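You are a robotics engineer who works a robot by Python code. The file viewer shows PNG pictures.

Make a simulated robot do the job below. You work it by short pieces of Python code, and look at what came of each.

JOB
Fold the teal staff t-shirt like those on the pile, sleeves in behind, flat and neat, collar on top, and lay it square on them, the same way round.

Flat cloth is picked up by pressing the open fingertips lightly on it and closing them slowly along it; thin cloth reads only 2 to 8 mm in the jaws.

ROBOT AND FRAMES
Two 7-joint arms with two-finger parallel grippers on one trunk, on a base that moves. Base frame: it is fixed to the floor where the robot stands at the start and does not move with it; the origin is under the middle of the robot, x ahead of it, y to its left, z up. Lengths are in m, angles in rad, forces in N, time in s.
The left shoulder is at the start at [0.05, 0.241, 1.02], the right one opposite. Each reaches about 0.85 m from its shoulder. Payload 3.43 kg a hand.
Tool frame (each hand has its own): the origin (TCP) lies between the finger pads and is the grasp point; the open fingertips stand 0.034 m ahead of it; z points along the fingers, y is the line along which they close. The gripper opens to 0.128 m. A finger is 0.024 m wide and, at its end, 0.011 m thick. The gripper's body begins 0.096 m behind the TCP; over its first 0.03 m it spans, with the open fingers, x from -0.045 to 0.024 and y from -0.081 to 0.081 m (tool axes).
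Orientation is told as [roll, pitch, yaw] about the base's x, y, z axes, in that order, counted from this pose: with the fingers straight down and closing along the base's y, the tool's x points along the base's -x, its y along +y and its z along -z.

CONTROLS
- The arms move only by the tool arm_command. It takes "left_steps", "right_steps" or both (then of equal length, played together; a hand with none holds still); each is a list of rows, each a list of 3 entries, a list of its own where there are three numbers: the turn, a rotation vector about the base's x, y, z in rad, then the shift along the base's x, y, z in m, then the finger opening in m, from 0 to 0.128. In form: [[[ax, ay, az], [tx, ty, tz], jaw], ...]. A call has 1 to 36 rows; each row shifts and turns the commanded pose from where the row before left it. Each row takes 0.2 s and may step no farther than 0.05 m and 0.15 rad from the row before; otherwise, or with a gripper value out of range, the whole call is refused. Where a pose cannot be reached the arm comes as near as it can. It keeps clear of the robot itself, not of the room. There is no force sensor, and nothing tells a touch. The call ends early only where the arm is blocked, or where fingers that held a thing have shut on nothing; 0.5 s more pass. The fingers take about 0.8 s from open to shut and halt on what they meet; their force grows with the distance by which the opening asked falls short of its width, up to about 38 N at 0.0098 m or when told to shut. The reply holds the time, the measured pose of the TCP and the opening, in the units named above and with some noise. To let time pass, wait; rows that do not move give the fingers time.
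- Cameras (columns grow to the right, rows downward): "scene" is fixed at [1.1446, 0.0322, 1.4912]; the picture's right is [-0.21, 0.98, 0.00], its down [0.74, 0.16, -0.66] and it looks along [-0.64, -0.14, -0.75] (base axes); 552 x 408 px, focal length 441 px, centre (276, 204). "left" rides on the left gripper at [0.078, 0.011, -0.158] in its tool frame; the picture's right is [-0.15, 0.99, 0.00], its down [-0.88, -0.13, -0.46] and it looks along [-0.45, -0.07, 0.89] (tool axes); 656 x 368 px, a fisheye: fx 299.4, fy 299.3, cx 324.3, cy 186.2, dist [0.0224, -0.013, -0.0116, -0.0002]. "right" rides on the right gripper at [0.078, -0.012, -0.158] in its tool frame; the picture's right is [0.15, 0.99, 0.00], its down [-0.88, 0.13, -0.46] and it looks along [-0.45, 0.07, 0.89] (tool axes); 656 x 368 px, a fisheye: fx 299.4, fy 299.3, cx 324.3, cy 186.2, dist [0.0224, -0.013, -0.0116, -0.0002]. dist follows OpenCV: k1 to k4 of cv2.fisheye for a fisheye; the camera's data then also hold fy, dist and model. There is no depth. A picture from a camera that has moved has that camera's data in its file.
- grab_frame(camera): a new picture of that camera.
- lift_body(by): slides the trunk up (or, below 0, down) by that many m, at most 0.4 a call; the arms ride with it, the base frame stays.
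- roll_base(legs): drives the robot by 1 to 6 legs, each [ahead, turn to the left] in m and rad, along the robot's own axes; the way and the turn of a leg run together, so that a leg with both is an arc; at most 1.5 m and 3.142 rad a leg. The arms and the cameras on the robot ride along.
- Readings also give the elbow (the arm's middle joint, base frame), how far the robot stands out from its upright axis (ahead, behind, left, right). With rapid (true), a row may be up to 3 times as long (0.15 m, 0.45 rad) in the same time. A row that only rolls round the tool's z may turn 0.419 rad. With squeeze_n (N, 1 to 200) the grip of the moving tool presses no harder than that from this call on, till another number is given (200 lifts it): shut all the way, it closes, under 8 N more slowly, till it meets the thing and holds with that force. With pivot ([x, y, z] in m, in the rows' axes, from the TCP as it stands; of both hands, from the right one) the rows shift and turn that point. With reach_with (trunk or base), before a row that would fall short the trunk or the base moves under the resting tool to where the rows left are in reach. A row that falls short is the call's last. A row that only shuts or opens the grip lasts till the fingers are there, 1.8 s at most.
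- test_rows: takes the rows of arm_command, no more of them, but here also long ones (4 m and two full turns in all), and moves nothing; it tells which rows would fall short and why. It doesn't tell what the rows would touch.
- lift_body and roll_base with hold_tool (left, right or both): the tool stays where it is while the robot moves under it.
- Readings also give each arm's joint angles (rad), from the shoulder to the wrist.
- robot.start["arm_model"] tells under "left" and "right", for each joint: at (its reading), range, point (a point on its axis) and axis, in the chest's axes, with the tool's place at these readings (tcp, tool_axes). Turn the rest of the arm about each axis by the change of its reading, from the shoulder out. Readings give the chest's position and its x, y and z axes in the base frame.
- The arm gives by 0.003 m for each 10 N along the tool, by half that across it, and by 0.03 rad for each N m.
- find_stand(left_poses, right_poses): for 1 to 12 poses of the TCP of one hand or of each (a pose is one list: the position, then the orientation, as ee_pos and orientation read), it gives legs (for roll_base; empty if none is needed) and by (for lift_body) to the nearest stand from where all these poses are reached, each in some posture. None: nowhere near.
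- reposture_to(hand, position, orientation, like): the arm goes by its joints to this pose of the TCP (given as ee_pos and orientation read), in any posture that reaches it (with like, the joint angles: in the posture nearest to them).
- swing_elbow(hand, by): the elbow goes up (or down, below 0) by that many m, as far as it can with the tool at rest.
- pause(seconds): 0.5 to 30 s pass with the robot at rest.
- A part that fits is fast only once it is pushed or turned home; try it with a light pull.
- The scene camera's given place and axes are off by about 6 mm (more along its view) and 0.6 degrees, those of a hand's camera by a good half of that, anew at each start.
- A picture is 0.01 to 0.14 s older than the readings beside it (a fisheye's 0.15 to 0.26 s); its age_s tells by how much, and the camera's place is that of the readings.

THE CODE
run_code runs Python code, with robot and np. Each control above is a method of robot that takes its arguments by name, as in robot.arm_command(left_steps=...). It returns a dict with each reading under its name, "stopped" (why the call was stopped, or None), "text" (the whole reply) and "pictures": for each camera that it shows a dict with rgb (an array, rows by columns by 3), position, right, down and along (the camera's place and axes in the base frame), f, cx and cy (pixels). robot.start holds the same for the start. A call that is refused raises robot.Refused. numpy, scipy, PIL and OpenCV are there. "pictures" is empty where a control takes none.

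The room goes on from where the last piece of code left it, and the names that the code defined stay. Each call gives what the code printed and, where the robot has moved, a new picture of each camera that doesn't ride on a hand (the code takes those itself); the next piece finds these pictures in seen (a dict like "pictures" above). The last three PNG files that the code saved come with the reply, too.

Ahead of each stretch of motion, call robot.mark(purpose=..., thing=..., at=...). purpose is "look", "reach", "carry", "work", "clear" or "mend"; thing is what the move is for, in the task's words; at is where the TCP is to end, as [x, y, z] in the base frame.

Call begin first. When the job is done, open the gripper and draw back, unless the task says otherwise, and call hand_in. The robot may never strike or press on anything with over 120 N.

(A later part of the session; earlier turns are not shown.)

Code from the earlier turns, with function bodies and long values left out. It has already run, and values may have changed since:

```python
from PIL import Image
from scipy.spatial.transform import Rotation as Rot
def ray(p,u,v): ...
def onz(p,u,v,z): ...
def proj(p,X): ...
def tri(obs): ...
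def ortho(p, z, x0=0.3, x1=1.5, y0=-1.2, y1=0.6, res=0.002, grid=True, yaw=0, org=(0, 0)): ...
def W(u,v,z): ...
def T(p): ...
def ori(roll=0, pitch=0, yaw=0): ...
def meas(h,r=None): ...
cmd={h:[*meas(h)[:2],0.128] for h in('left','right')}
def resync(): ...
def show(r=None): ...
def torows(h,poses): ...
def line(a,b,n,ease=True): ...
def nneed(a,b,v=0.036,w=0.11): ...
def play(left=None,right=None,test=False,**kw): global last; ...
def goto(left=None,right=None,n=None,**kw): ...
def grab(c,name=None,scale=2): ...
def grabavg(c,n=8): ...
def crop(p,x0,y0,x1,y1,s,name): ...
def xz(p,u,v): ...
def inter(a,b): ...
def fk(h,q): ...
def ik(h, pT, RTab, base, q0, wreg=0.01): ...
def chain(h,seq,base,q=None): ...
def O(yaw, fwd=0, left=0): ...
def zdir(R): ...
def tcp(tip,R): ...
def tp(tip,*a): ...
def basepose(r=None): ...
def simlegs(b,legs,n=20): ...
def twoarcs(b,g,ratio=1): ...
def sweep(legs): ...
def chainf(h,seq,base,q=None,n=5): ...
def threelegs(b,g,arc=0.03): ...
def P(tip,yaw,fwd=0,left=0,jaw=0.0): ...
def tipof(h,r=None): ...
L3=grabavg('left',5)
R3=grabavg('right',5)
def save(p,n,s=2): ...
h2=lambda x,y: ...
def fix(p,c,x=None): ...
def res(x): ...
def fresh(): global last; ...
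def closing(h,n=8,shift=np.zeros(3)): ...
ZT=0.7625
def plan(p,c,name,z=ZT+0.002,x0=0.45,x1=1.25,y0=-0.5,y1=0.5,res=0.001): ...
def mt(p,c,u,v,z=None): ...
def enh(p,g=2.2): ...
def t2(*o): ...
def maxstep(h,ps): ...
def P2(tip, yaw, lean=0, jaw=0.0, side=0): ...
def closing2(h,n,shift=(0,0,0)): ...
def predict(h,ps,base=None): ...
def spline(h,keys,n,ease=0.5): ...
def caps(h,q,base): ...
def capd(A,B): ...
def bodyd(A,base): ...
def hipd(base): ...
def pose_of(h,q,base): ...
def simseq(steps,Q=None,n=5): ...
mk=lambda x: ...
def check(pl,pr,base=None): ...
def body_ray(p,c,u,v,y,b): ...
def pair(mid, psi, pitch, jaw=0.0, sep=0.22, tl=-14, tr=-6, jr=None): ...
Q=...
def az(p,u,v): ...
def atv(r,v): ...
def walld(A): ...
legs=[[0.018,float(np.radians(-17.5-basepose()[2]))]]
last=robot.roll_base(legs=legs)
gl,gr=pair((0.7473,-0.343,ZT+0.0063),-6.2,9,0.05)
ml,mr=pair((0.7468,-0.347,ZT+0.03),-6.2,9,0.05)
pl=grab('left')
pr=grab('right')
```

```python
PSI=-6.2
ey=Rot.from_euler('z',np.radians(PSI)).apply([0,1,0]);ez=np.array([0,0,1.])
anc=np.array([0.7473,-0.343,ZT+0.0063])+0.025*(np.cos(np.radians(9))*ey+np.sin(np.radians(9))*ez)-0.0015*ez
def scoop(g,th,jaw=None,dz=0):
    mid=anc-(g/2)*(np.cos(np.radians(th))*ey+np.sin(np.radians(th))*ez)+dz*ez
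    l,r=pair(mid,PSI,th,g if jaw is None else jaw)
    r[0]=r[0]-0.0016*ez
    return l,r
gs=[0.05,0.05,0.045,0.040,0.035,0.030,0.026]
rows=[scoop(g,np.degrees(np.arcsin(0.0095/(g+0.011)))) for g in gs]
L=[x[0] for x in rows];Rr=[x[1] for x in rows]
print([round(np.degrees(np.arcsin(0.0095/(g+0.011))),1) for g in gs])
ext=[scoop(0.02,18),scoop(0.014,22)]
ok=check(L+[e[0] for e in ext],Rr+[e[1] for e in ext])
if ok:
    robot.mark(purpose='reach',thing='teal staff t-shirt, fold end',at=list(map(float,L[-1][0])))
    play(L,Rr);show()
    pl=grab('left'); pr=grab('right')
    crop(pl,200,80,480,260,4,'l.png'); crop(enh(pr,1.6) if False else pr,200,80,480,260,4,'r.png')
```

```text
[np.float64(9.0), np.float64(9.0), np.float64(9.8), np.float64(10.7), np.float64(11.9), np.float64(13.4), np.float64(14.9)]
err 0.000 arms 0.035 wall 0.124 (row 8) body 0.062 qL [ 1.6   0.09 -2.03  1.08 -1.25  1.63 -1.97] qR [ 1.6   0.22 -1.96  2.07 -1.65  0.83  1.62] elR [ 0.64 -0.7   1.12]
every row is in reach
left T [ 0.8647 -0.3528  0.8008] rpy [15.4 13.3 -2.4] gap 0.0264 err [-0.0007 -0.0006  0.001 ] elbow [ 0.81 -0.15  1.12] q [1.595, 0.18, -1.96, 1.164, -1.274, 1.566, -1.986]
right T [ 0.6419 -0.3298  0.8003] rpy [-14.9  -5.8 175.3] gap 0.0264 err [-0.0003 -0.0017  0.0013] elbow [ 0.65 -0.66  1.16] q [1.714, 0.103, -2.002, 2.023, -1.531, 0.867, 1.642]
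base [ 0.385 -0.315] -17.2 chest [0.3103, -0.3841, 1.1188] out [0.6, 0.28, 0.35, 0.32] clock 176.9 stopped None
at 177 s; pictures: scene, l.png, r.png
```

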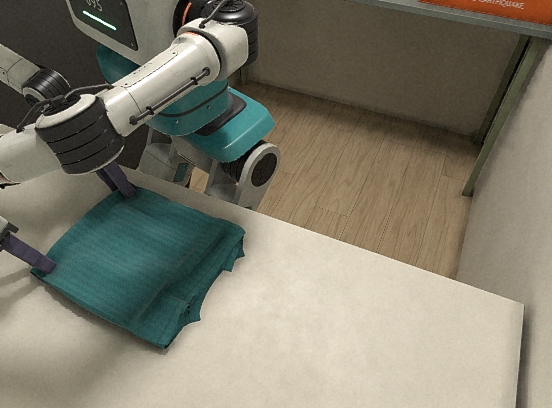

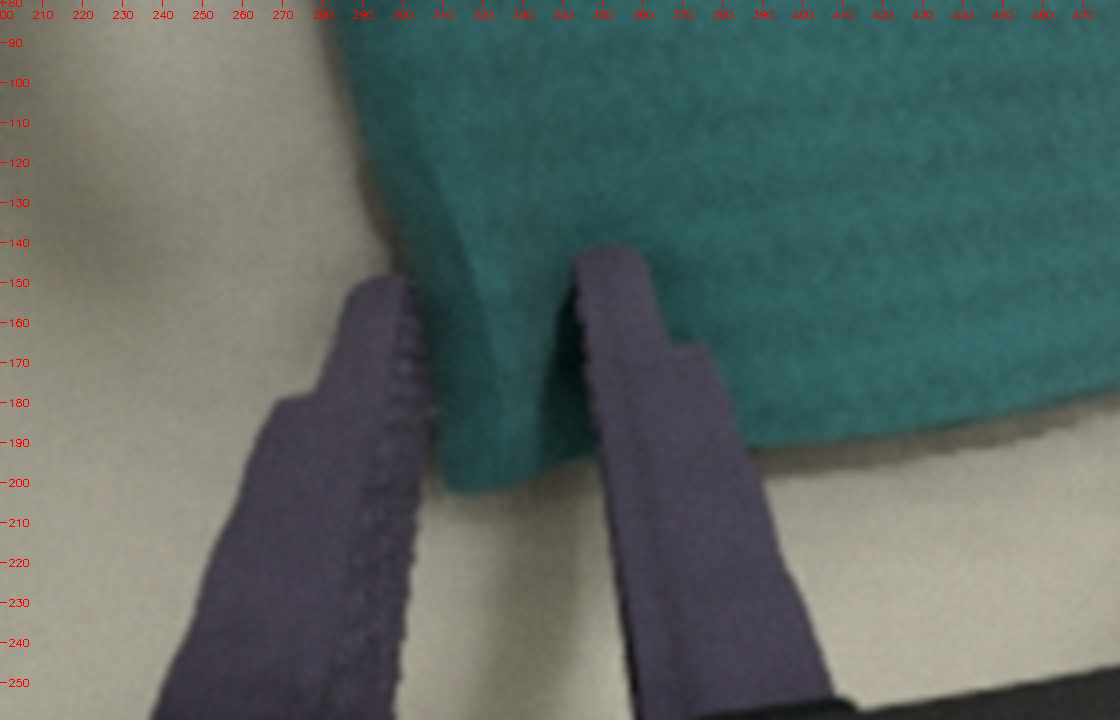

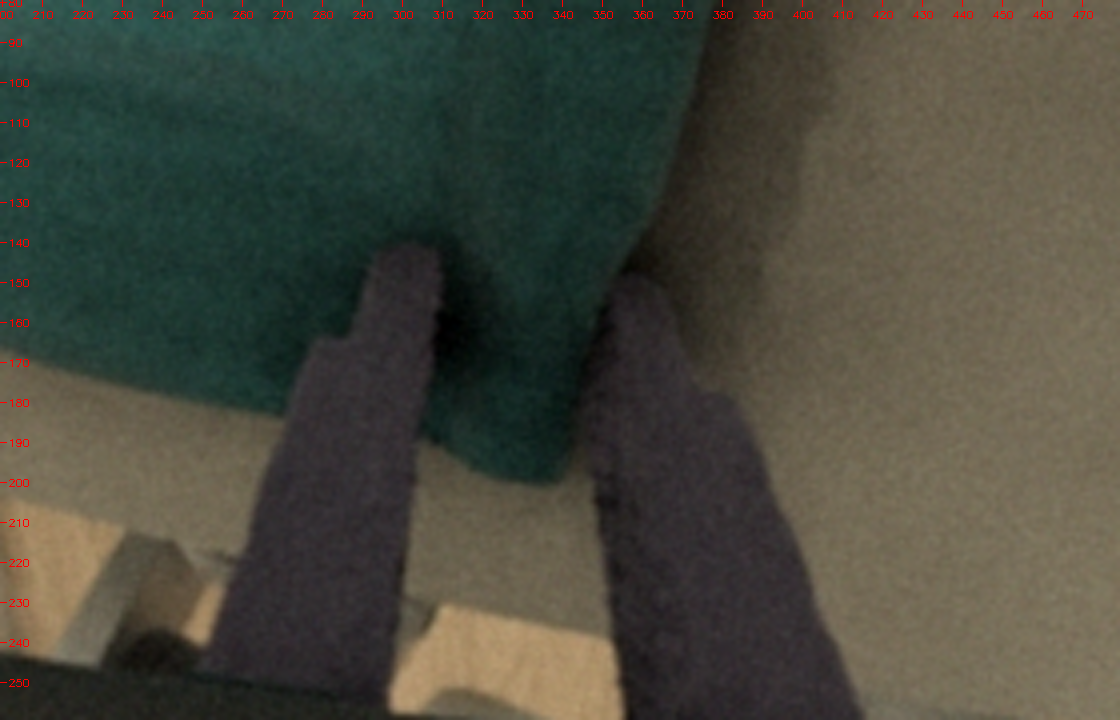

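```python
rows=[scoop(0.022,16.7),scoop(0.018,18.5),scoop(0.014,20.5),scoop(0.013,20.5,0),scoop(0.013,20.5,0),scoop(0.013,20.5,0)]
L=[x[0] for x in rows];Rr=[x[1] for x in rows]
play(L,Rr);show()
pl=grab('left'); pr=grab('right')
crop(pl,200,80,480,260,4,'l.png'); crop(pr,200,80,480,260,4,'r.png')
```

```text
left T [ 0.866  -0.3485  0.8032] rpy [21.5 13.  -0.9] gap 0.0079 err [0.0004 0.0002 0.0034] elbow [ 0.8  -0.18  1.12] q [1.588, 0.106, -1.991, 1.079, -1.279, 1.642, -1.981]
right T [ 0.6423 -0.324   0.8019] rpy [-21.3  -5.5 175.8] gap 0.0077 err [0.0002 0.0008 0.0029] elbow [ 0.64 -0.68  1.15] q [1.688, 0.169, -2.019, 2.058, -1.587, 0.761, 1.623]
base [ 0.385 -0.315] -17.2 chest [0.31, -0.3835, 1.1207] out [0.6, 0.28, 0.33, 0.34] clock 179.2 stopped None
at 181 s; pictures: scene, l.png, r.png
```

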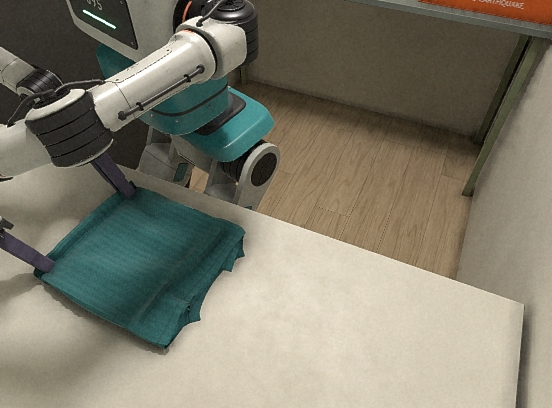

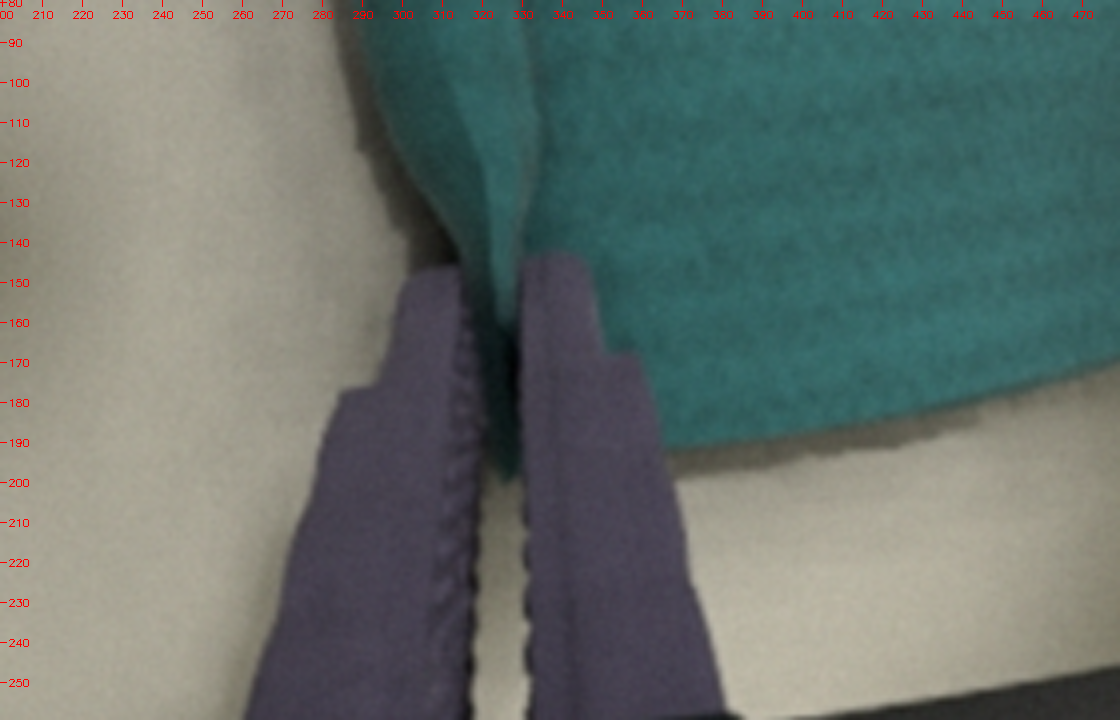

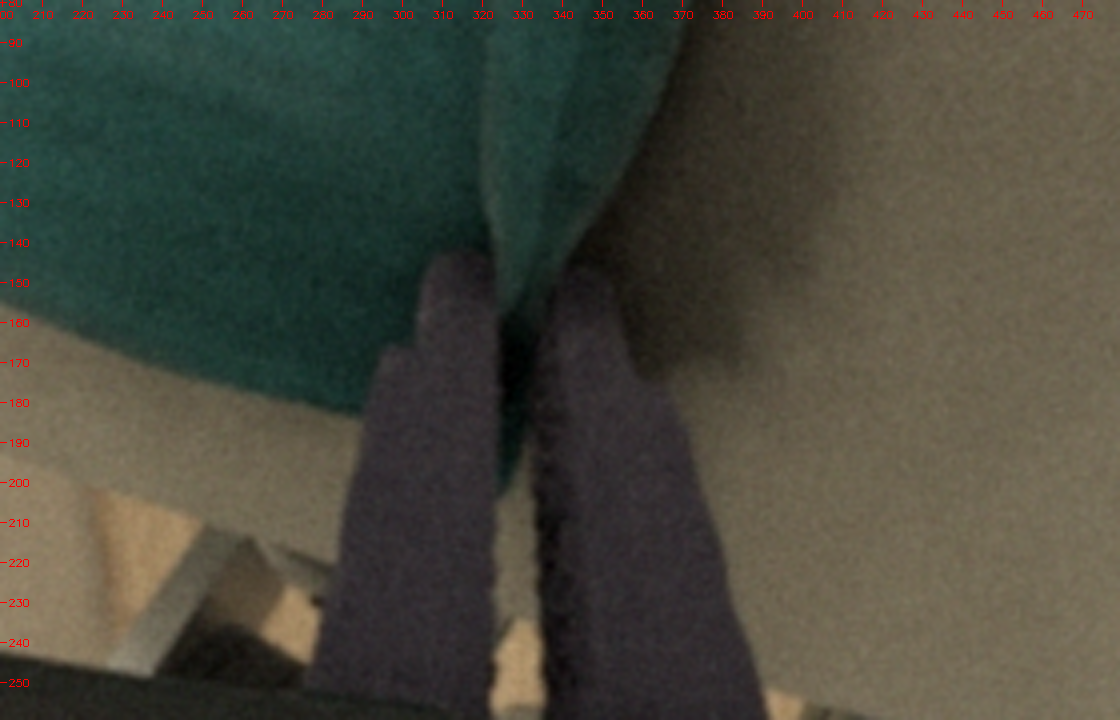

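```python
def keys2(ks,**kw):
    ps=[pair((u,v,ZT+h),psi,pt,**kw) for u,v,h,psi,pt in ks]
    return [p[0] for p in ps],[p[1] for p in ps]
print(tipof('left').round(4),tipof('right').round(4))
K1=[(0.751,-0.312,0.07,-6,17),(0.757,-0.29,0.17,-5,8),(0.772,-0.28,0.28,1,-4),(0.81,-0.31,0.38,16,-18)]
K2=[(0.87,-0.38,0.41,42,-35),(0.99,-0.56,0.415,78,-56),(1.10,-0.665,0.41,90,-68),(1.145,-0.675,0.385,90,-72)]
K3=[(1.09,-0.675,0.31,90,-68),(1.0,-0.675,0.22,90,-62),(0.86,-0.675,0.065,90,-50)]
a,b=keys2(K1);L1=spline('left',a,16);R1=spline('right',b,16);print(len(L1),len(R1))
a,b=keys2(K2);L2=spline(L1[-1],a,20);R2=spline(R1[-1],b,20);print(len(L2),len(R2))
print(check(L1+L2,R1+R2))
a,b=keys2(K3);L3=spline(L2[-1],a,16);R3=spline(R2[-1],b,16)
Q={h:np.array(last[h+'_joint angles']) for h in cmd};base=basepose()
for i,(l,r) in enumerate(zip(L1+L2+L3,R1+R2+R3)):
    es=[]
    for h,p in(('left',l),('right',r)):
        Q[h],e,er,el=ik(h,T(p[0]),p[1],base,Q[h]);es.append(e+0.1*er)
    A,B=caps('left',Q['left'],base),caps('right',Q['right'],base)
    if i%3==0: print(i,np.round(es,3),'arms %.3f wall %.3f %.3f body %.3f'%(capd(A,B),walld(A),walld(B),min(bodyd(A,base),bodyd(B,base))),'elR',B[0][1].round(2),Q['left'].round(1),Q['right'].round(1))
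```

```text
[ 0.859  -0.3359  0.7724] [ 0.6401 -0.3114  0.7704]
16 16
29 33
err 0.000 arms -0.029 wall 0.057 (row 45) body 0.056 qL [ 1.98 -0.1  -2.    0.87 -2.19  0.92 -0.08] qR [ 1.87  0.45 -1.84  0.83 -1.67  0.43 -1.2 ] elR [ 0.59 -0.75  1.2 ]
Traceback (most recent call last):
  File "code80", line 10, in <module>
    print(check(L1+L2,R1+R2))
          ~~~~~^^^^^^^^^^^^^
  File "code57", line 12, in check
    r=play(pl,pr,test=True)
  File "code5", line 43, in play
    r=robot.test_rows(**{h+'_steps':torows(h,P[h]) for h in P});print(r['text']);return r
Refused: the rows must be a list of 1 to 36 entries
at 181 s; pictures: none, as the robot has not moved
```

```python
from scipy.interpolate import PchipInterpolator, CubicSpline
def pairpath(k0,ks,n,ease=0.5,jaws=None,**kw):
    K=np.array([k0]+list(ks),float)
    d=np.sqrt((np.diff(K[:,:3],axis=0)**2).sum(1)+(np.diff(np.radians(K[:,3:5]),axis=0)**2).sum(1)*0.2**2)
    s=np.r_[0,np.cumsum(d)];s/=s[-1]
    f=PchipInterpolator(s,K,axis=0)
    while True:
        t=np.arange(1,n+1)/n;t=(1-ease)*t+ease*(0.5-0.5*np.cos(np.pi*t))
        ks_=f(t);ps=[pair((k[0],k[1],ZT+k[2]),k[3],k[4],**kw) for k in [K[0]]+list(ks_)]
        good=all(max(np.linalg.norm(x[i][0]-y[i][0]) for x,y in zip(ps,ps[1:]))<0.048 and max((x[i][1]*y[i][1].inv()).magnitude() for x,y in zip(ps,ps[1:]))<0.145 for i in(0,1))
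        if good: return [p[0] for p in ps[1:]],[p[1] for p in ps[1:]],ks_
        n+=1
def trace(L,R,step=3,Q=None):
    Q=dict(Q or {h:np.array(last[h+'_joint angles']) for h in cmd});base=basepose()
    for i,(l,r) in enumerate(zip(L,R)):
        es=[]
        for h,p in(('left',l),('right',r)):
            Q[h],e,er,el=ik(h,T(p[0]),p[1],base,Q[h]);es.append(e+0.1*er)
        A,B=caps('left',Q['left'],base),caps('right',Q['right'],base)
        if i%step==0 or i==len(L)-1: print(i,np.round(es,3),'arms %.3f wall %.3f %.3f body %.3f'%(capd(A,B),walld(A),walld(B),min(bodyd(A,base),bodyd(B,base))),'elR',B[0][1].round(2),Q['left'].round(1),Q['right'].round(1))
    return Q
k0=(0.7493,-0.3238,0.0065,-6.2,20.5)
L1,R1,S1=pairpath(k0,K1,15);L2,R2,S2=pairpath(K1[-1],K2,20);L3,R3,S3=pairpath(K2[-1],K3,16)
print(len(L1),len(L2),len(L3))
trace(L1+L2+L3,R1+R2+R3)
r=play(L1[1::2]+[L1[-1]]+L2[1::2]+[L2[-1]]+L3[1::2],R1[1::2]+[R1[-1]]+R2[1::2]+[R2[-1]]+R3[1::2],test=True)
```

```text
15 20 16
0 [0. 0.] arms 0.034 wall 0.336 0.141 body 0.064 elR [ 0.65 -0.68  1.15] [ 1.6  0.2 -2.   1.2 -1.3  1.6 -2. ] [ 1.7  0.2 -2.   2.1 -1.6  0.8  1.6]
3 [0. 0.] arms 0.034 wall 0.331 0.162 body 0.059 elR [ 0.65 -0.66  1.19] [ 1.7  0.3 -1.8  1.3 -1.3  1.7 -1.9] [ 1.8  0.1 -1.8  2.  -1.3  1.   1.6]
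6 [0. 0.] arms 0.034 wall 0.319 0.215 body 0.057 elR [ 0.64 -0.61  1.25] [ 1.8  0.5 -1.6  1.4 -1.2  1.9 -2. ] [ 2.  -0.1 -1.6  1.8 -1.1  1.4  1.6]
9 [0. 0.] arms 0.034 wall 0.302 0.275 body 0.066 elR [ 0.61 -0.55  1.31] [ 1.9  0.6 -1.5  1.3 -1.1  1.9 -2. ] [ 2.3 -0.2 -1.5  1.4 -0.8  1.7  1.3]
12 [0. 0.] arms 0.034 wall 0.293 0.306 body 0.086 elR [ 0.58 -0.52  1.33] [ 2.   0.6 -1.4  1.2 -1.1  2.  -1.9] [ 2.4 -0.3 -1.6  1.2 -0.8  1.9  1. ]
15 [0. 0.] arms 0.034 wall 0.295 0.320 body 0.101 elR [ 0.56 -0.51  1.36] [ 2.   0.7 -1.3  1.2 -1.1  1.9 -1.8] [ 2.5 -0.3 -1.7  1.1 -0.8  2.   0.7]
18 [0. 0.] arms 0.034 wall 0.294 0.295 body 0.120 elR [ 0.55 -0.54  1.37] [ 2.   0.8 -1.3  1.3 -1.1  1.7 -1.6] [ 2.5 -0.2 -1.7  1.2 -1.   1.9  0.4]
21 [0. 0.] arms 0.034 wall 0.307 0.234 body 0.145 elR [ 0.54 -0.61  1.37] [ 2.   0.9 -1.3  1.6 -1.3  1.4 -1.2] [ 2.5  0.  -1.8  1.5 -1.3  1.7  0.1]
24 [0. 0.] arms 0.034 wall 0.306 0.163 body 0.173 elR [ 0.51 -0.7   1.35] [ 2.1  0.7 -1.5  1.7 -1.6  1.2 -0.7] [ 2.5  0.4 -1.9  1.7 -1.6  1.4 -0.2]
27 [0. 0.] arms 0.034 wall 0.273 0.117 body 0.195 elR [ 0.5  -0.77  1.3 ] [ 2.2  0.4 -1.7  1.6 -1.9  1.2 -0.2] [ 2.3  0.6 -2.   1.6 -1.8  1.  -0.5]
30 [0. 0.] arms 0.034 wall 0.223 0.064 body 0.163 elR [ 0.53 -0.78  1.25] [ 2.1  0.1 -1.9  1.2 -2.   1.1 -0.1] [ 2.1  0.6 -2.   1.2 -1.7  0.6 -0.9]
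33 [0. 0.] arms 0.034 wall 0.168 0.059 body 0.152 elR [ 0.58 -0.76  1.22] [ 2.  -0.1 -2.   0.9 -2.2  1.  -0.1] [ 1.9  0.5 -1.9  0.9 -1.6  0.4 -1.1]
36 [0. 0.] arms 0.034 wall 0.172 0.057 body 0.153 elR [ 0.57 -0.77  1.2 ] [ 2.  -0.1 -2.1  1.  -2.2  0.9  0. ] [ 1.9  0.5 -1.9  1.  -1.8  0.4 -1. ]
39 [0. 0.] arms 0.034 wall 0.222 0.037 body 0.153 elR [ 0.53 -0.81  1.19] [ 2.  -0.1 -2.1  1.2 -2.2  1.   0.3] [ 1.9  0.7 -1.9  1.3 -2.1  0.5 -0.7]
42 [0. 0.] arms 0.034 wall 0.252 0.033 body 0.153 elR [ 0.48 -0.84  1.16] [ 2.  -0.1 -2.1  1.5 -2.3  1.2  0.5] [ 1.8  0.9 -2.   1.6 -2.3  0.5 -0.5]
45 [0. 0.] arms 0.034 wall 0.252 0.035 body 0.154 elR [ 0.44 -0.86  1.14] [ 1.9 -0.1 -2.1  1.6 -2.3  1.3  0.6] [ 1.7  1.1 -2.   1.8 -2.5  0.6 -0.5]
48 [0. 0.] arms 0.034 wall 0.252 0.028 body 0.138 elR [ 0.41 -0.87  1.12] [ 1.8 -0.2 -2.1  1.6 -2.3  1.4  0.7] [ 1.6  1.2 -2.   1.9 -2.6  0.6 -0.4]
50 [0. 0.] arms 0.034 wall 0.252 0.027 body 0.122 elR [ 0.4  -0.87  1.12] [ 1.7 -0.2 -2.1  1.6 -2.4  1.4  0.7] [ 1.6  1.2 -2.   2.  -2.6  0.6 -0.4]
right hand would fall short: row 6, 7, 8, 9 (row 6: the arm would meet the robot's body; short by 0.018 m and 0.052 rad; another posture of the arm reaches the last pose; with reach_with the robot looks for a place from which the rows are in reach)
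at 182 s; pictures: scene
```

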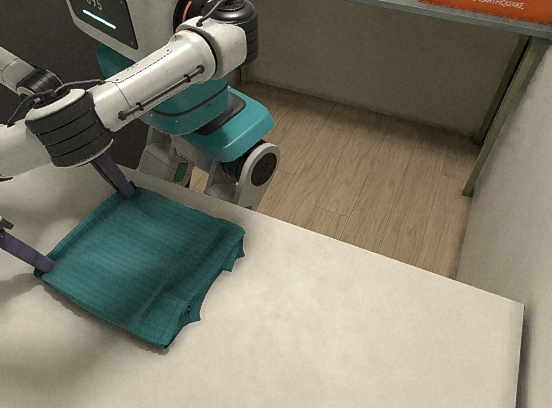

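```python
K1=[(0.751,-0.318,0.07,-6,17),(0.758,-0.315,0.17,-4,7),(0.778,-0.33,0.28,3,-6),(0.825,-0.375,0.375,19,-21)]
K2=[(0.89,-0.45,0.41,45,-38),(1.0,-0.58,0.415,78,-57),(1.10,-0.665,0.41,90,-68),(1.145,-0.675,0.385,90,-72)]
L1,R1,S1=pairpath(k0,K1,15);L2,R2,S2=pairpath(K1[-1],K2,20);L3,R3,S3=pairpath(K2[-1],K3,16)
r=play(L1+L2,R1+R2,test=True)
r=play(L1[1::2]+[L1[-1]]+L2[1::2]+[L2[-1]]+L3[1::2],R1[1::2]+[R1[-1]]+R2[1::2]+[R2[-1]]+R3[1::2],test=True)
trace(L1+L2+L3,R1+R2+R3,4)
```

```text
every row is in reach
every row is in reach
0 [0. 0.] arms 0.034 wall 0.336 0.141 body 0.064 elR [ 0.65 -0.68  1.16] [ 1.6  0.2 -2.   1.2 -1.3  1.7 -2. ] [ 1.7  0.2 -2.   2.1 -1.6  0.8  1.6]
4 [0. 0.] arms 0.034 wall 0.326 0.165 body 0.062 elR [ 0.64 -0.66  1.21] [ 1.7  0.3 -1.7  1.3 -1.3  1.8 -1.9] [ 1.9  0.1 -1.7  2.  -1.2  1.2  1.6]
8 [0. 0.] arms 0.034 wall 0.302 0.224 body 0.071 elR [ 0.61 -0.6   1.31] [ 1.8  0.5 -1.5  1.3 -1.1  1.9 -1.9] [ 2.2 -0.  -1.6  1.6 -0.8  1.6  1.3]
12 [0. 0.] arms 0.034 wall 0.288 0.265 body 0.102 elR [ 0.57 -0.57  1.35] [ 1.9  0.5 -1.4  1.1 -1.1  1.9 -1.9] [ 2.4 -0.1 -1.7  1.3 -0.8  1.9  0.9]
16 [0. 0.] arms 0.034 wall 0.284 0.268 body 0.129 elR [ 0.55 -0.57  1.37] [ 2.   0.6 -1.3  1.2 -1.1  1.7 -1.7] [ 2.5 -0.1 -1.8  1.3 -0.9  1.9  0.5]
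20 [0. 0.] arms 0.034 wall 0.292 0.230 body 0.150 elR [ 0.53 -0.62  1.38] [ 2.   0.7 -1.3  1.4 -1.3  1.4 -1.3] [ 2.6  0.1 -1.9  1.5 -1.2  1.8  0.2]
24 [0. 0.] arms 0.034 wall 0.294 0.165 body 0.182 elR [ 0.5  -0.71  1.35] [ 2.1  0.6 -1.6  1.6 -1.7  1.1 -0.7] [ 2.5  0.4 -2.   1.7 -1.6  1.3 -0.2]
28 [0. 0.] arms 0.034 wall 0.249 0.094 body 0.181 elR [ 0.51 -0.77  1.29] [ 2.2  0.2 -1.9  1.4 -2.   1.1 -0.1] [ 2.3  0.6 -2.1  1.5 -1.8  0.8 -0.7]
32 [0. 0.] arms 0.034 wall 0.182 0.063 body 0.151 elR [ 0.56 -0.76  1.24] [ 2.1 -0.1 -2.   1.  -2.1  1.  -0.1] [ 2.   0.5 -2.   1.  -1.6  0.5 -1.1]
36 [0. 0.] arms 0.034 wall 0.172 0.057 body 0.151 elR [ 0.57 -0.77  1.22] [ 2.  -0.1 -2.1  1.  -2.2  0.9  0.1] [ 2.   0.5 -2.1  1.  -1.7  0.3 -1. ]
40 [0. 0.] arms 0.034 wall 0.244 0.035 body 0.151 elR [ 0.52 -0.82  1.19] [ 2.  -0.1 -2.2  1.3 -2.2  1.   0.4] [ 1.9  0.8 -2.1  1.4 -2.2  0.4 -0.6]
44 [0. 0.] arms 0.034 wall 0.252 0.037 body 0.152 elR [ 0.46 -0.85  1.16] [ 1.9 -0.1 -2.1  1.6 -2.3  1.2  0.6] [ 1.8  1.  -2.1  1.8 -2.5  0.5 -0.4]
48 [0. 0.] arms 0.034 wall 0.252 0.029 body 0.138 elR [ 0.41 -0.87  1.13] [ 1.8 -0.2 -2.1  1.6 -2.3  1.3  0.7] [ 1.7  1.2 -2.1  1.9 -2.6  0.6 -0.4]
50 [0. 0.] arms 0.034 wall 0.252 0.027 body 0.122 elR [ 0.4  -0.87  1.12] [ 1.7 -0.2 -2.1  1.6 -2.4  1.4  0.7] [ 1.7  1.2 -2.1  2.  -2.6  0.6 -0.4]
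at 182 s; pictures: scene
```

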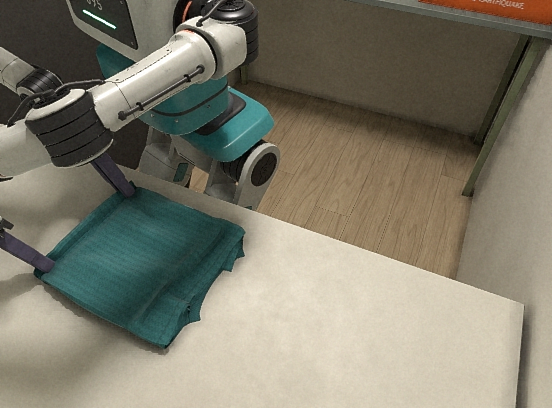

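```python
L1,R1,S1=pairpath(k0,K1,19)
robot.mark(purpose='carry',thing='folded teal staff t-shirt',at=list(map(float,L1[-1][0])))
play(L1,R1);show()
ps=grab('scene');pl=grab('left'); pr=grab('right')
save(ps,'s.png');save(pl,'l.png'); save(pr,'r.png')
```

```text
left T [ 0.9329 -0.3254  1.1681] rpy [-21.6  12.9  14. ] gap 0.0072 err [-0.0001 -0.     -0.0002] elbow [ 0.77 -0.03  1.25] q [2.086, 0.55, -1.593, 1.077, -0.929, 1.717, -1.868]
right T [ 0.7207 -0.3984  1.1687] rpy [  21.3   -5.4 -163.2] gap 0.0067 err [ 0.0003 -0.0003 -0.0004] elbow [ 0.55 -0.56  1.37] q [2.531, -0.122, -1.789, 1.29, -0.801, 1.89, 0.653]
base [ 0.385 -0.315] -17.2 chest [0.3108, -0.3836, 1.1195] out [0.58, 0.28, 0.45, 0.3] clock 186.4 stopped None
at 189 s; pictures: scene, s.png, l.png, r.png
```

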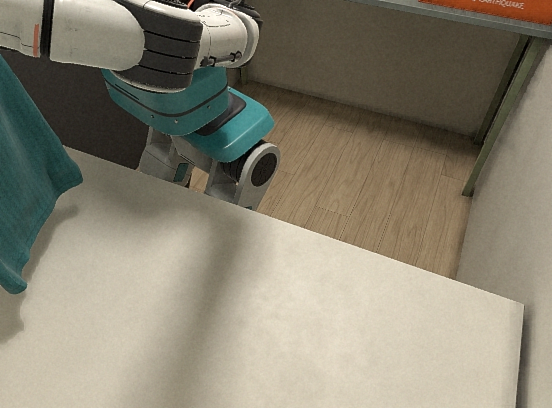

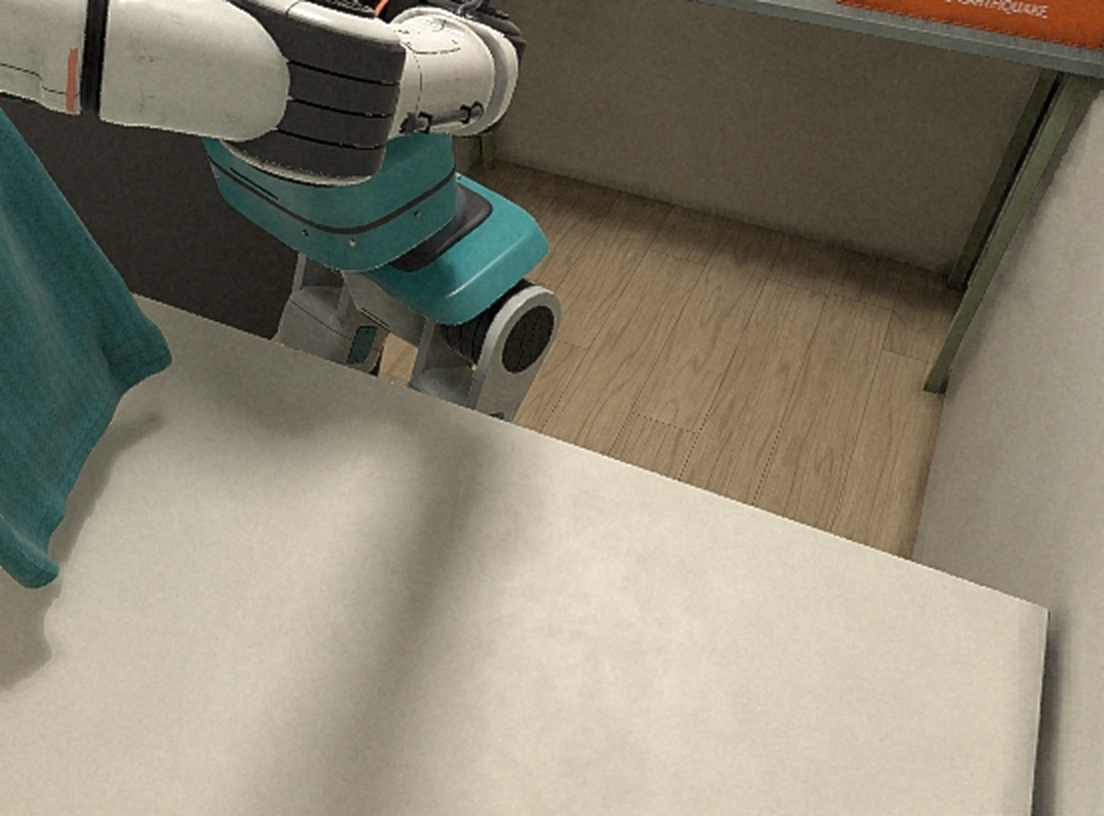

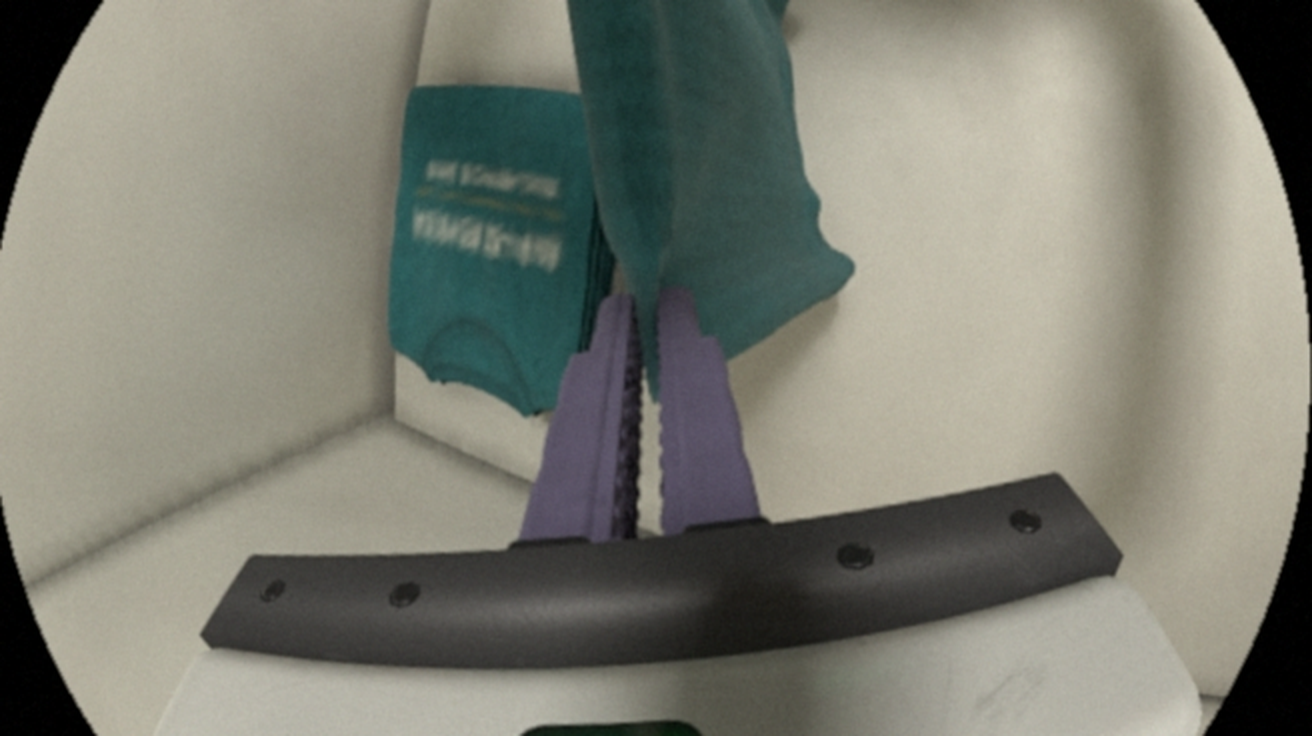

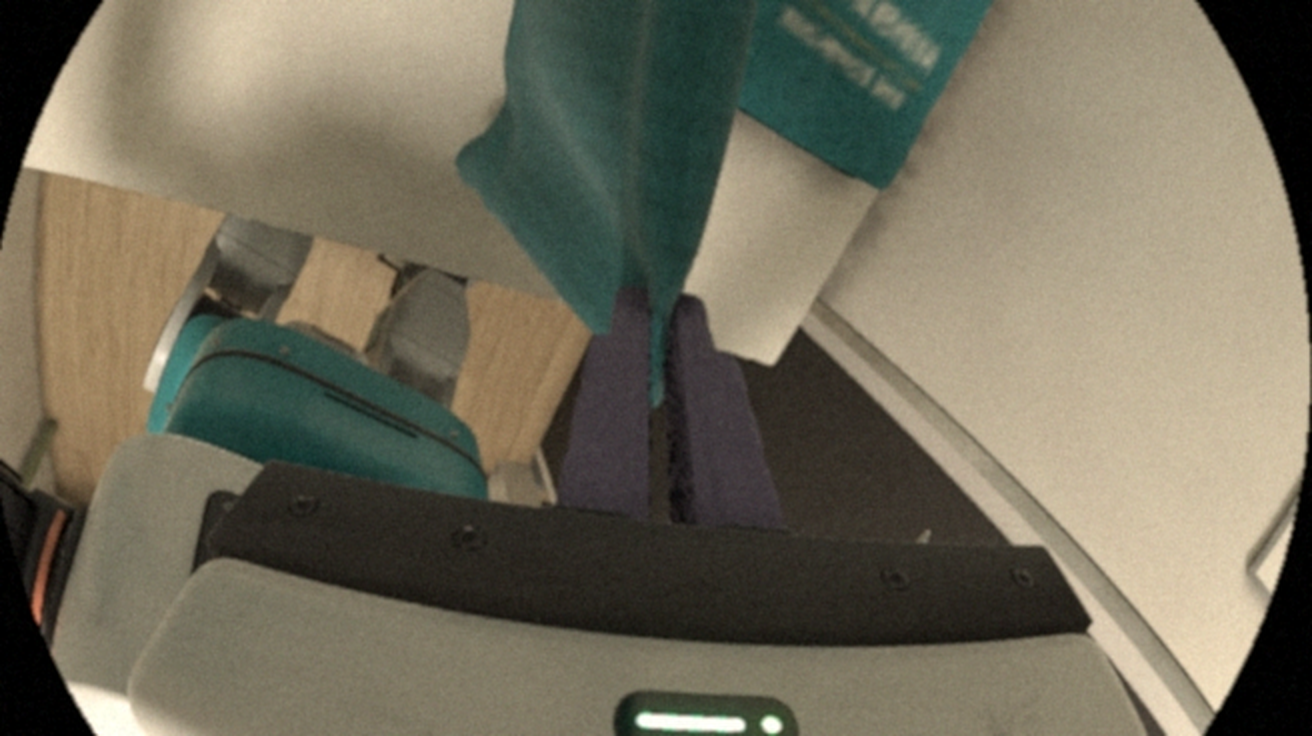

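```python
fs=fix(ps,'scene');fl=fix(pl,'left');fr=fix(pr,'right')
print('far',t2((fs,*h2(56,572)),(fl,*h2(854,265))))
print('near',t2((fs,*h2(171,358)),(fr,*h2(457,160))))
crop(ps,0,40,140,340,4,'s.png')
crop(pl,270,0,450,200,5,'l.png');crop(pr,210,0,400,200,5,'r.png')
HANG1=(ps,pl,pr)
```

```text
[ 0.9271 -0.2927] h 0.0669 [0.0016, 0.0016]
far None
[ 0.6846 -0.371 ] h 0.0681 [0.0015, 0.0015]
near None
at 189 s; pictures: s.png, l.png, r.png
```

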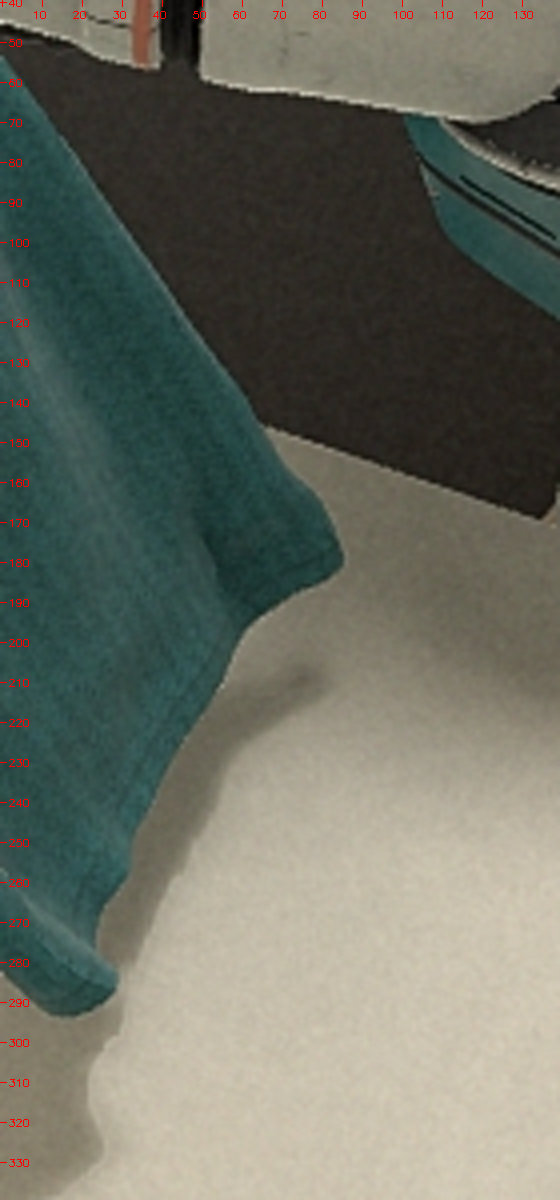

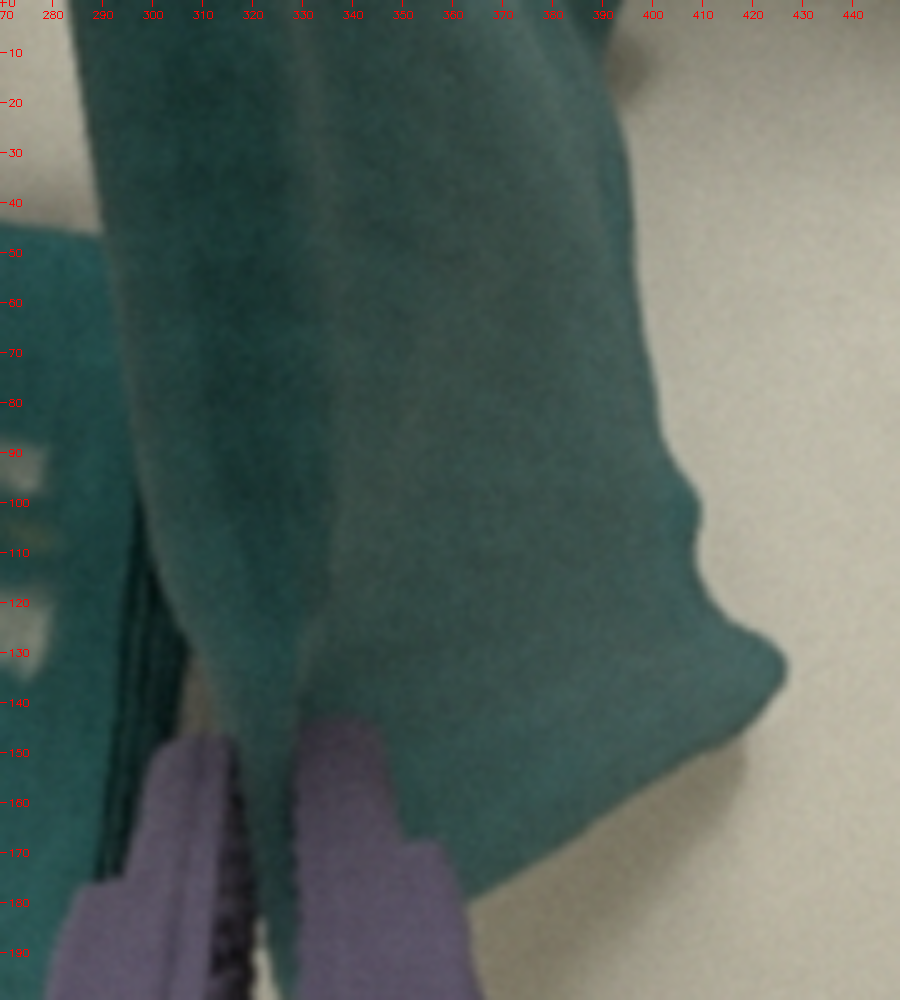

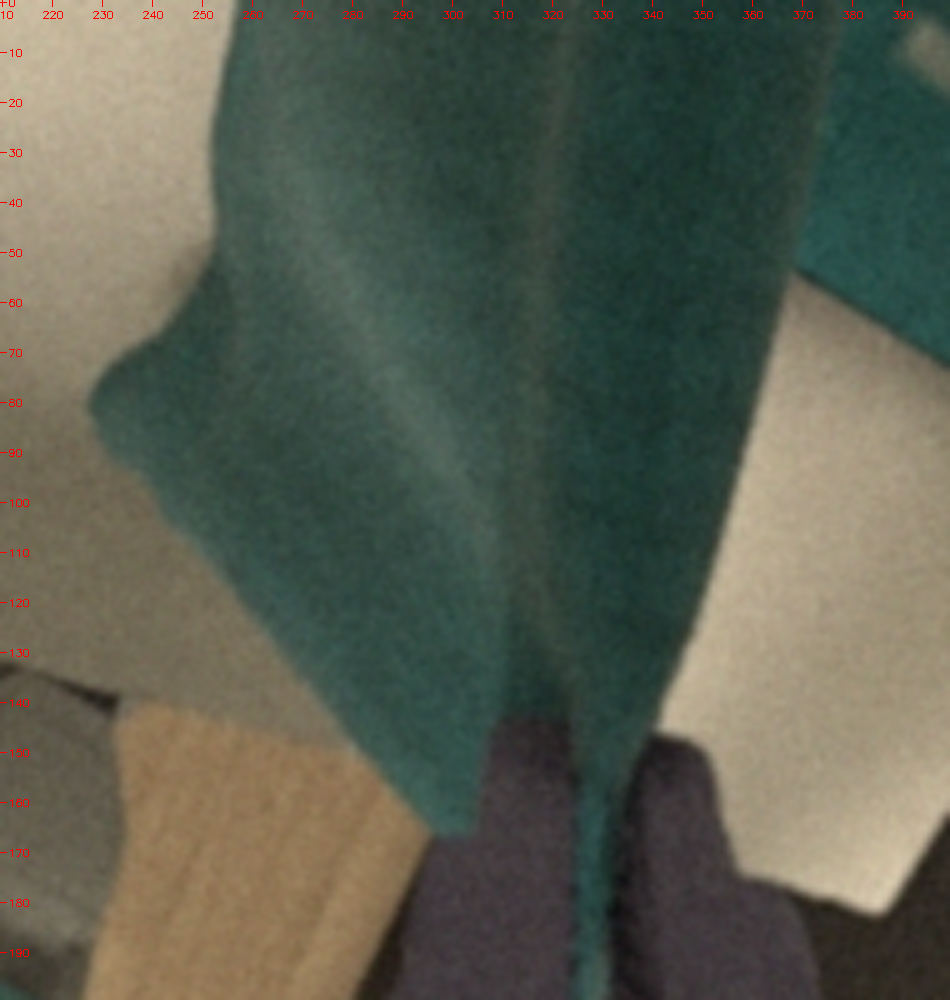

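```python
plan(pl,'left','l.png',z=0.812,x0=0.75,x1=1.3,y0=-0.92,y1=-0.42,res=0.0007)
plan(pr,'right','r.png',z=0.812,x0=0.75,x1=1.3,y0=-0.92,y1=-0.42,res=0.0007)
K2=[(0.89,-0.45,0.41,45,-38),(1.01,-0.58,0.415,77,-57),(1.13,-0.66,0.405,89,-68),(1.20,-0.674,0.385,90,-72)]
K3=[(1.16,-0.674,0.346,90,-71),(1.11,-0.674,0.318,90,-68),(1.03,-0.674,0.272,90,-62),(0.945,-0.674,0.198,90,-52)]
K4=[(0.893,-0.674,0.133,90,-51),(0.86,-0.674,0.068,90,-52)]
L2,R2,S2=pairpath(K1[-1],K2,20);L3,R3,S3=pairpath(K2[-1],K3,16);L4,R4,S4=pairpath(K3[-1],K4,8)
r=play(L2+L3[1::2]+L4[1::2],R2+R3[1::2]+R4[1::2],test=True)
trace(L2+L3+L4,R2+R3+R4,4)
```

```text
left hand would fall short: row 20 (row 20: the arm would meet the robot's body; short by 0.003 m and 0.0 rad; another posture of the arm reaches the last pose; with reach_with the robot looks for a place from which the rows are in reach)
right hand would fall short: row 19, 20 (row 19: the arm is stretched; short by 0.006 m and 0.0 rad; another posture of the arm reaches the last pose; with reach_with the robot looks for a place from which the rows are in reach)
0 [0. 0.] arms 0.034 wall 0.285 0.276 body 0.123 elR [ 0.54 -0.56  1.37] [ 2.1  0.6 -1.6  1.1 -0.9  1.7 -1.8] [ 2.5 -0.1 -1.8  1.3 -0.8  1.9  0.6]
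4 [0. 0.] arms 0.034 wall 0.289 0.244 body 0.146 elR [ 0.53 -0.6   1.38] [ 2.1  0.7 -1.5  1.4 -1.1  1.4 -1.5] [ 2.6  0.  -1.9  1.4 -1.1  1.8  0.2]
8 [0. 0.] arms 0.034 wall 0.294 0.171 body 0.176 elR [ 0.51 -0.7   1.35] [ 2.2  0.6 -1.7  1.6 -1.5  1.  -0.8] [ 2.5  0.4 -2.   1.7 -1.6  1.4 -0.2]
12 [0. 0.] arms 0.034 wall 0.239 0.104 body 0.182 elR [ 0.52 -0.76  1.29] [ 2.3  0.2 -2.   1.4 -1.8  0.9 -0.2] [ 2.3  0.6 -2.1  1.4 -1.8  0.9 -0.6]
16 [0. 0.] arms 0.034 wall 0.154 0.070 body 0.147 elR [ 0.59 -0.74  1.22] [ 2.1 -0.1 -2.1  0.9 -2.   0.9 -0.2] [ 1.9  0.4 -1.9  0.8 -1.6  0.5 -1.2]
20 [0.    0.005] arms 0.032 wall 0.105 0.060 body 0.143 elR [ 0.65 -0.66  1.17] [ 1.9 -0.2 -2.1  0.5 -2.   0.7 -0.3] [ 1.7  0.1 -1.6  0.1 -1.2  0.5 -1.9]
24 [0. 0.] arms 0.034 wall 0.164 0.058 body 0.143 elR [ 0.58 -0.77  1.2 ] [ 2.1 -0.2 -2.3  1.  -2.1  0.8  0.1] [ 1.9  0.5 -2.   1.  -1.8  0.4 -1. ]
28 [0. 0.] arms 0.034 wall 0.251 0.034 body 0.139 elR [ 0.51 -0.82  1.2 ] [ 2.2 -0.1 -2.3  1.3 -2.   1.   0.4] [ 1.9  0.8 -2.   1.4 -2.1  0.5 -0.7]
32 [0. 0.] arms 0.034 wall 0.253 0.034 body 0.138 elR [ 0.47 -0.84  1.18] [ 2.2 -0.1 -2.2  1.5 -2.   1.   0.5] [ 1.9  0.9 -2.   1.7 -2.1  0.6 -0.7]
36 [0. 0.] arms 0.034 wall 0.253 0.040 body 0.137 elR [ 0.45 -0.85  1.17] [ 2.1 -0.2 -2.2  1.6 -2.   1.1  0.6] [ 1.9  1.  -2.   1.8 -2.1  0.7 -0.7]
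40 [0. 0.] arms 0.034 wall 0.253 0.029 body 0.136 elR [ 0.41 -0.87  1.14] [ 2.  -0.2 -2.2  1.7 -2.2  1.2  0.8] [ 1.8  1.2 -2.1  1.9 -2.4  0.6 -0.5]
43 [0. 0.] arms 0.034 wall 0.253 0.026 body 0.116 elR [ 0.4  -0.87  1.12] [ 1.8 -0.3 -2.2  1.6 -2.3  1.3  0.8] [ 1.6  1.2 -2.   2.  -2.7  0.6 -0.4]
at 189 s; pictures: scene, l.png, r.png
```

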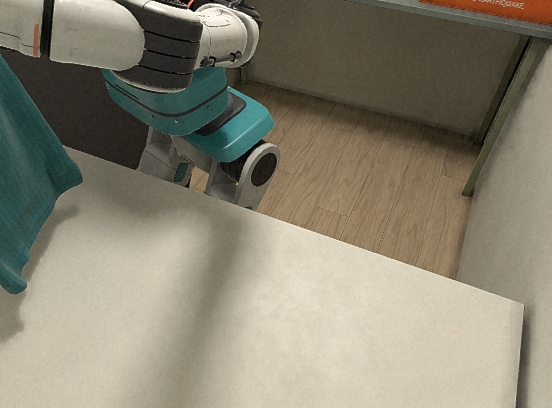

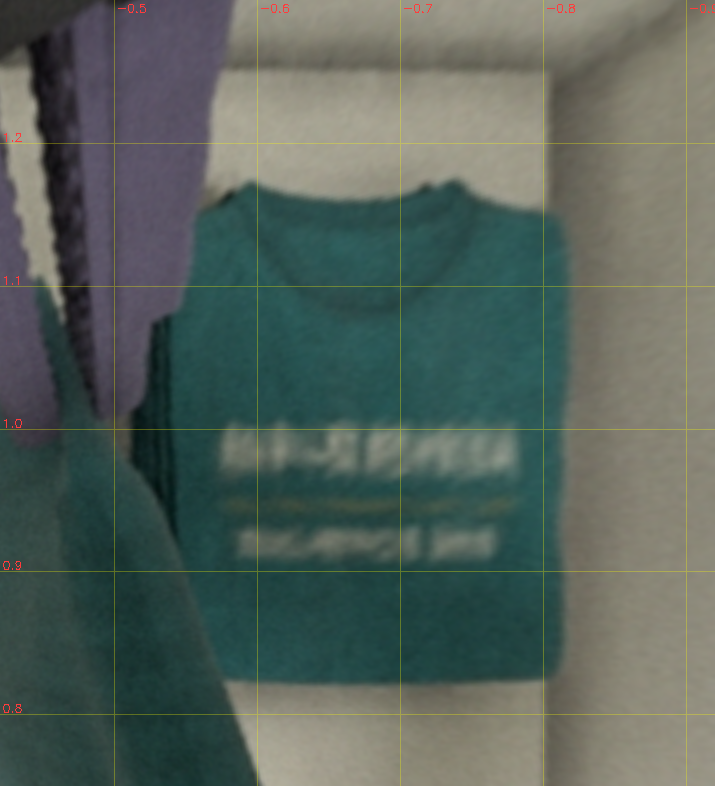

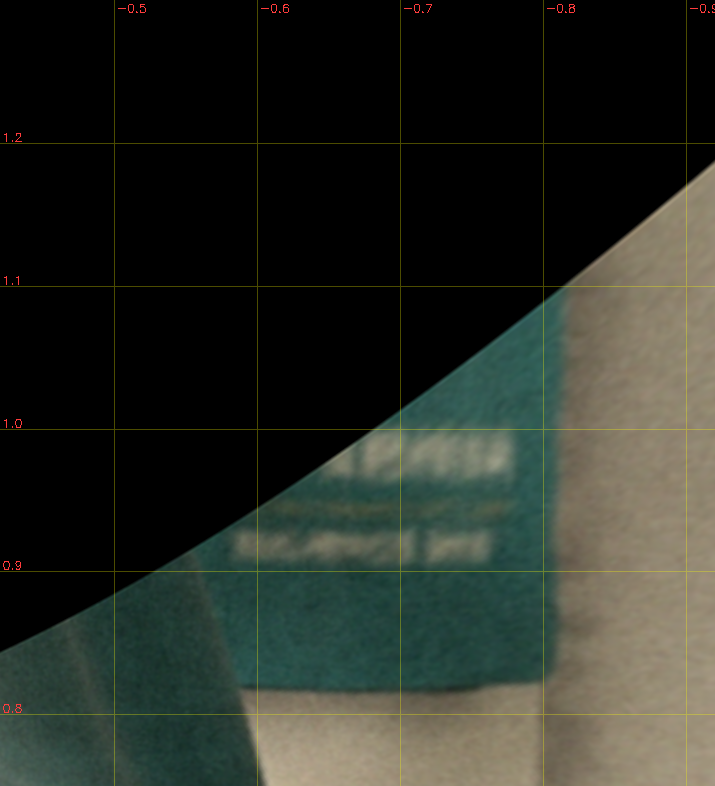

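```python
for uu,pt,hh in((1.185,-72,0.38),(1.19,-80,0.38),(1.2,-84,0.38),(1.18,-78,0.38)):
    K2=[(0.89,-0.45,0.41,45,-38),(1.01,-0.58,0.415,77,-58),(1.12,-0.66,0.405,89,pt+6),(uu,-0.675,hh,90,pt)]
    L2,R2,S2=pairpath(K1[-1],K2,20)
    print(uu,pt);r=play(L2,R2,test=True);trace(L2,R2,40)
```

```text
1.185 -72
right hand would fall short: row 20 (row 20: the arm is stretched; short by 0.004 m and 0.0 rad; the last pose is in reach with the trunk moved by 0.05 m; with reach_with the robot looks for a place from which the rows are in reach)
0 [0. 0.] arms 0.034 wall 0.285 0.276 body 0.123 elR [ 0.54 -0.56  1.37] [ 2.1  0.6 -1.6  1.1 -0.9  1.7 -1.8] [ 2.5 -0.1 -1.8  1.3 -0.8  1.9  0.6]
19 [0. 0.] arms 0.034 wall 0.113 0.057 body 0.145 elR [ 0.65 -0.67  1.17] [ 1.9 -0.2 -2.1  0.6 -2.   0.8 -0.3] [ 1.8  0.1 -1.6  0.2 -1.3  0.5 -1.8]
1.19 -80
every row is in reach
0 [0. 0.] arms 0.034 wall 0.285 0.276 body 0.123 elR [ 0.54 -0.56  1.37] [ 2.1  0.6 -1.6  1.1 -0.9  1.7 -1.8] [ 2.5 -0.1 -1.8  1.3 -0.8  1.9  0.6]
19 [0. 0.] arms 0.034 wall 0.108 0.057 body 0.146 elR [ 0.63 -0.71  1.16] [ 1.9 -0.2 -2.2  0.7 -2.2  0.7  0. ] [ 1.7  0.3 -1.7  0.5 -1.5  0.3 -1.5]
1.2 -84
every row is in reach
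0 [0. 0.] arms 0.034 wall 0.285 0.276 body 0.123 elR [ 0.54 -0.56  1.37] [ 2.1  0.6 -1.6  1.1 -0.9  1.7 -1.8] [ 2.5 -0.1 -1.8  1.3 -0.8  1.9  0.6]
19 [0. 0.] arms 0.034 wall 0.098 0.057 body 0.148 elR [ 0.64 -0.68  1.18] [ 1.9 -0.2 -2.3  0.6 -2.4  0.7  0.1] [ 1.8  0.1 -2.5  0.4 -2.5 -0.1  0.3]
1.18 -78
every row is in reach
0 [0. 0.] arms 0.034 wall 0.285 0.276 body 0.123 elR [ 0.54 -0.56  1.37] [ 2.1  0.6 -1.6  1.1 -0.9  1.7 -1.8] [ 2.5 -0.1 -1.8  1.3 -0.8  1.9  0.6]
19 [0. 0.] arms 0.034 wall 0.118 0.057 body 0.146 elR [ 0.62 -0.72  1.18] [ 2.  -0.2 -2.2  0.7 -2.2  0.8  0. ] [ 1.8  0.3 -1.9  0.6 -1.5  0.3 -1.4]
at 189 s; pictures: scene
```

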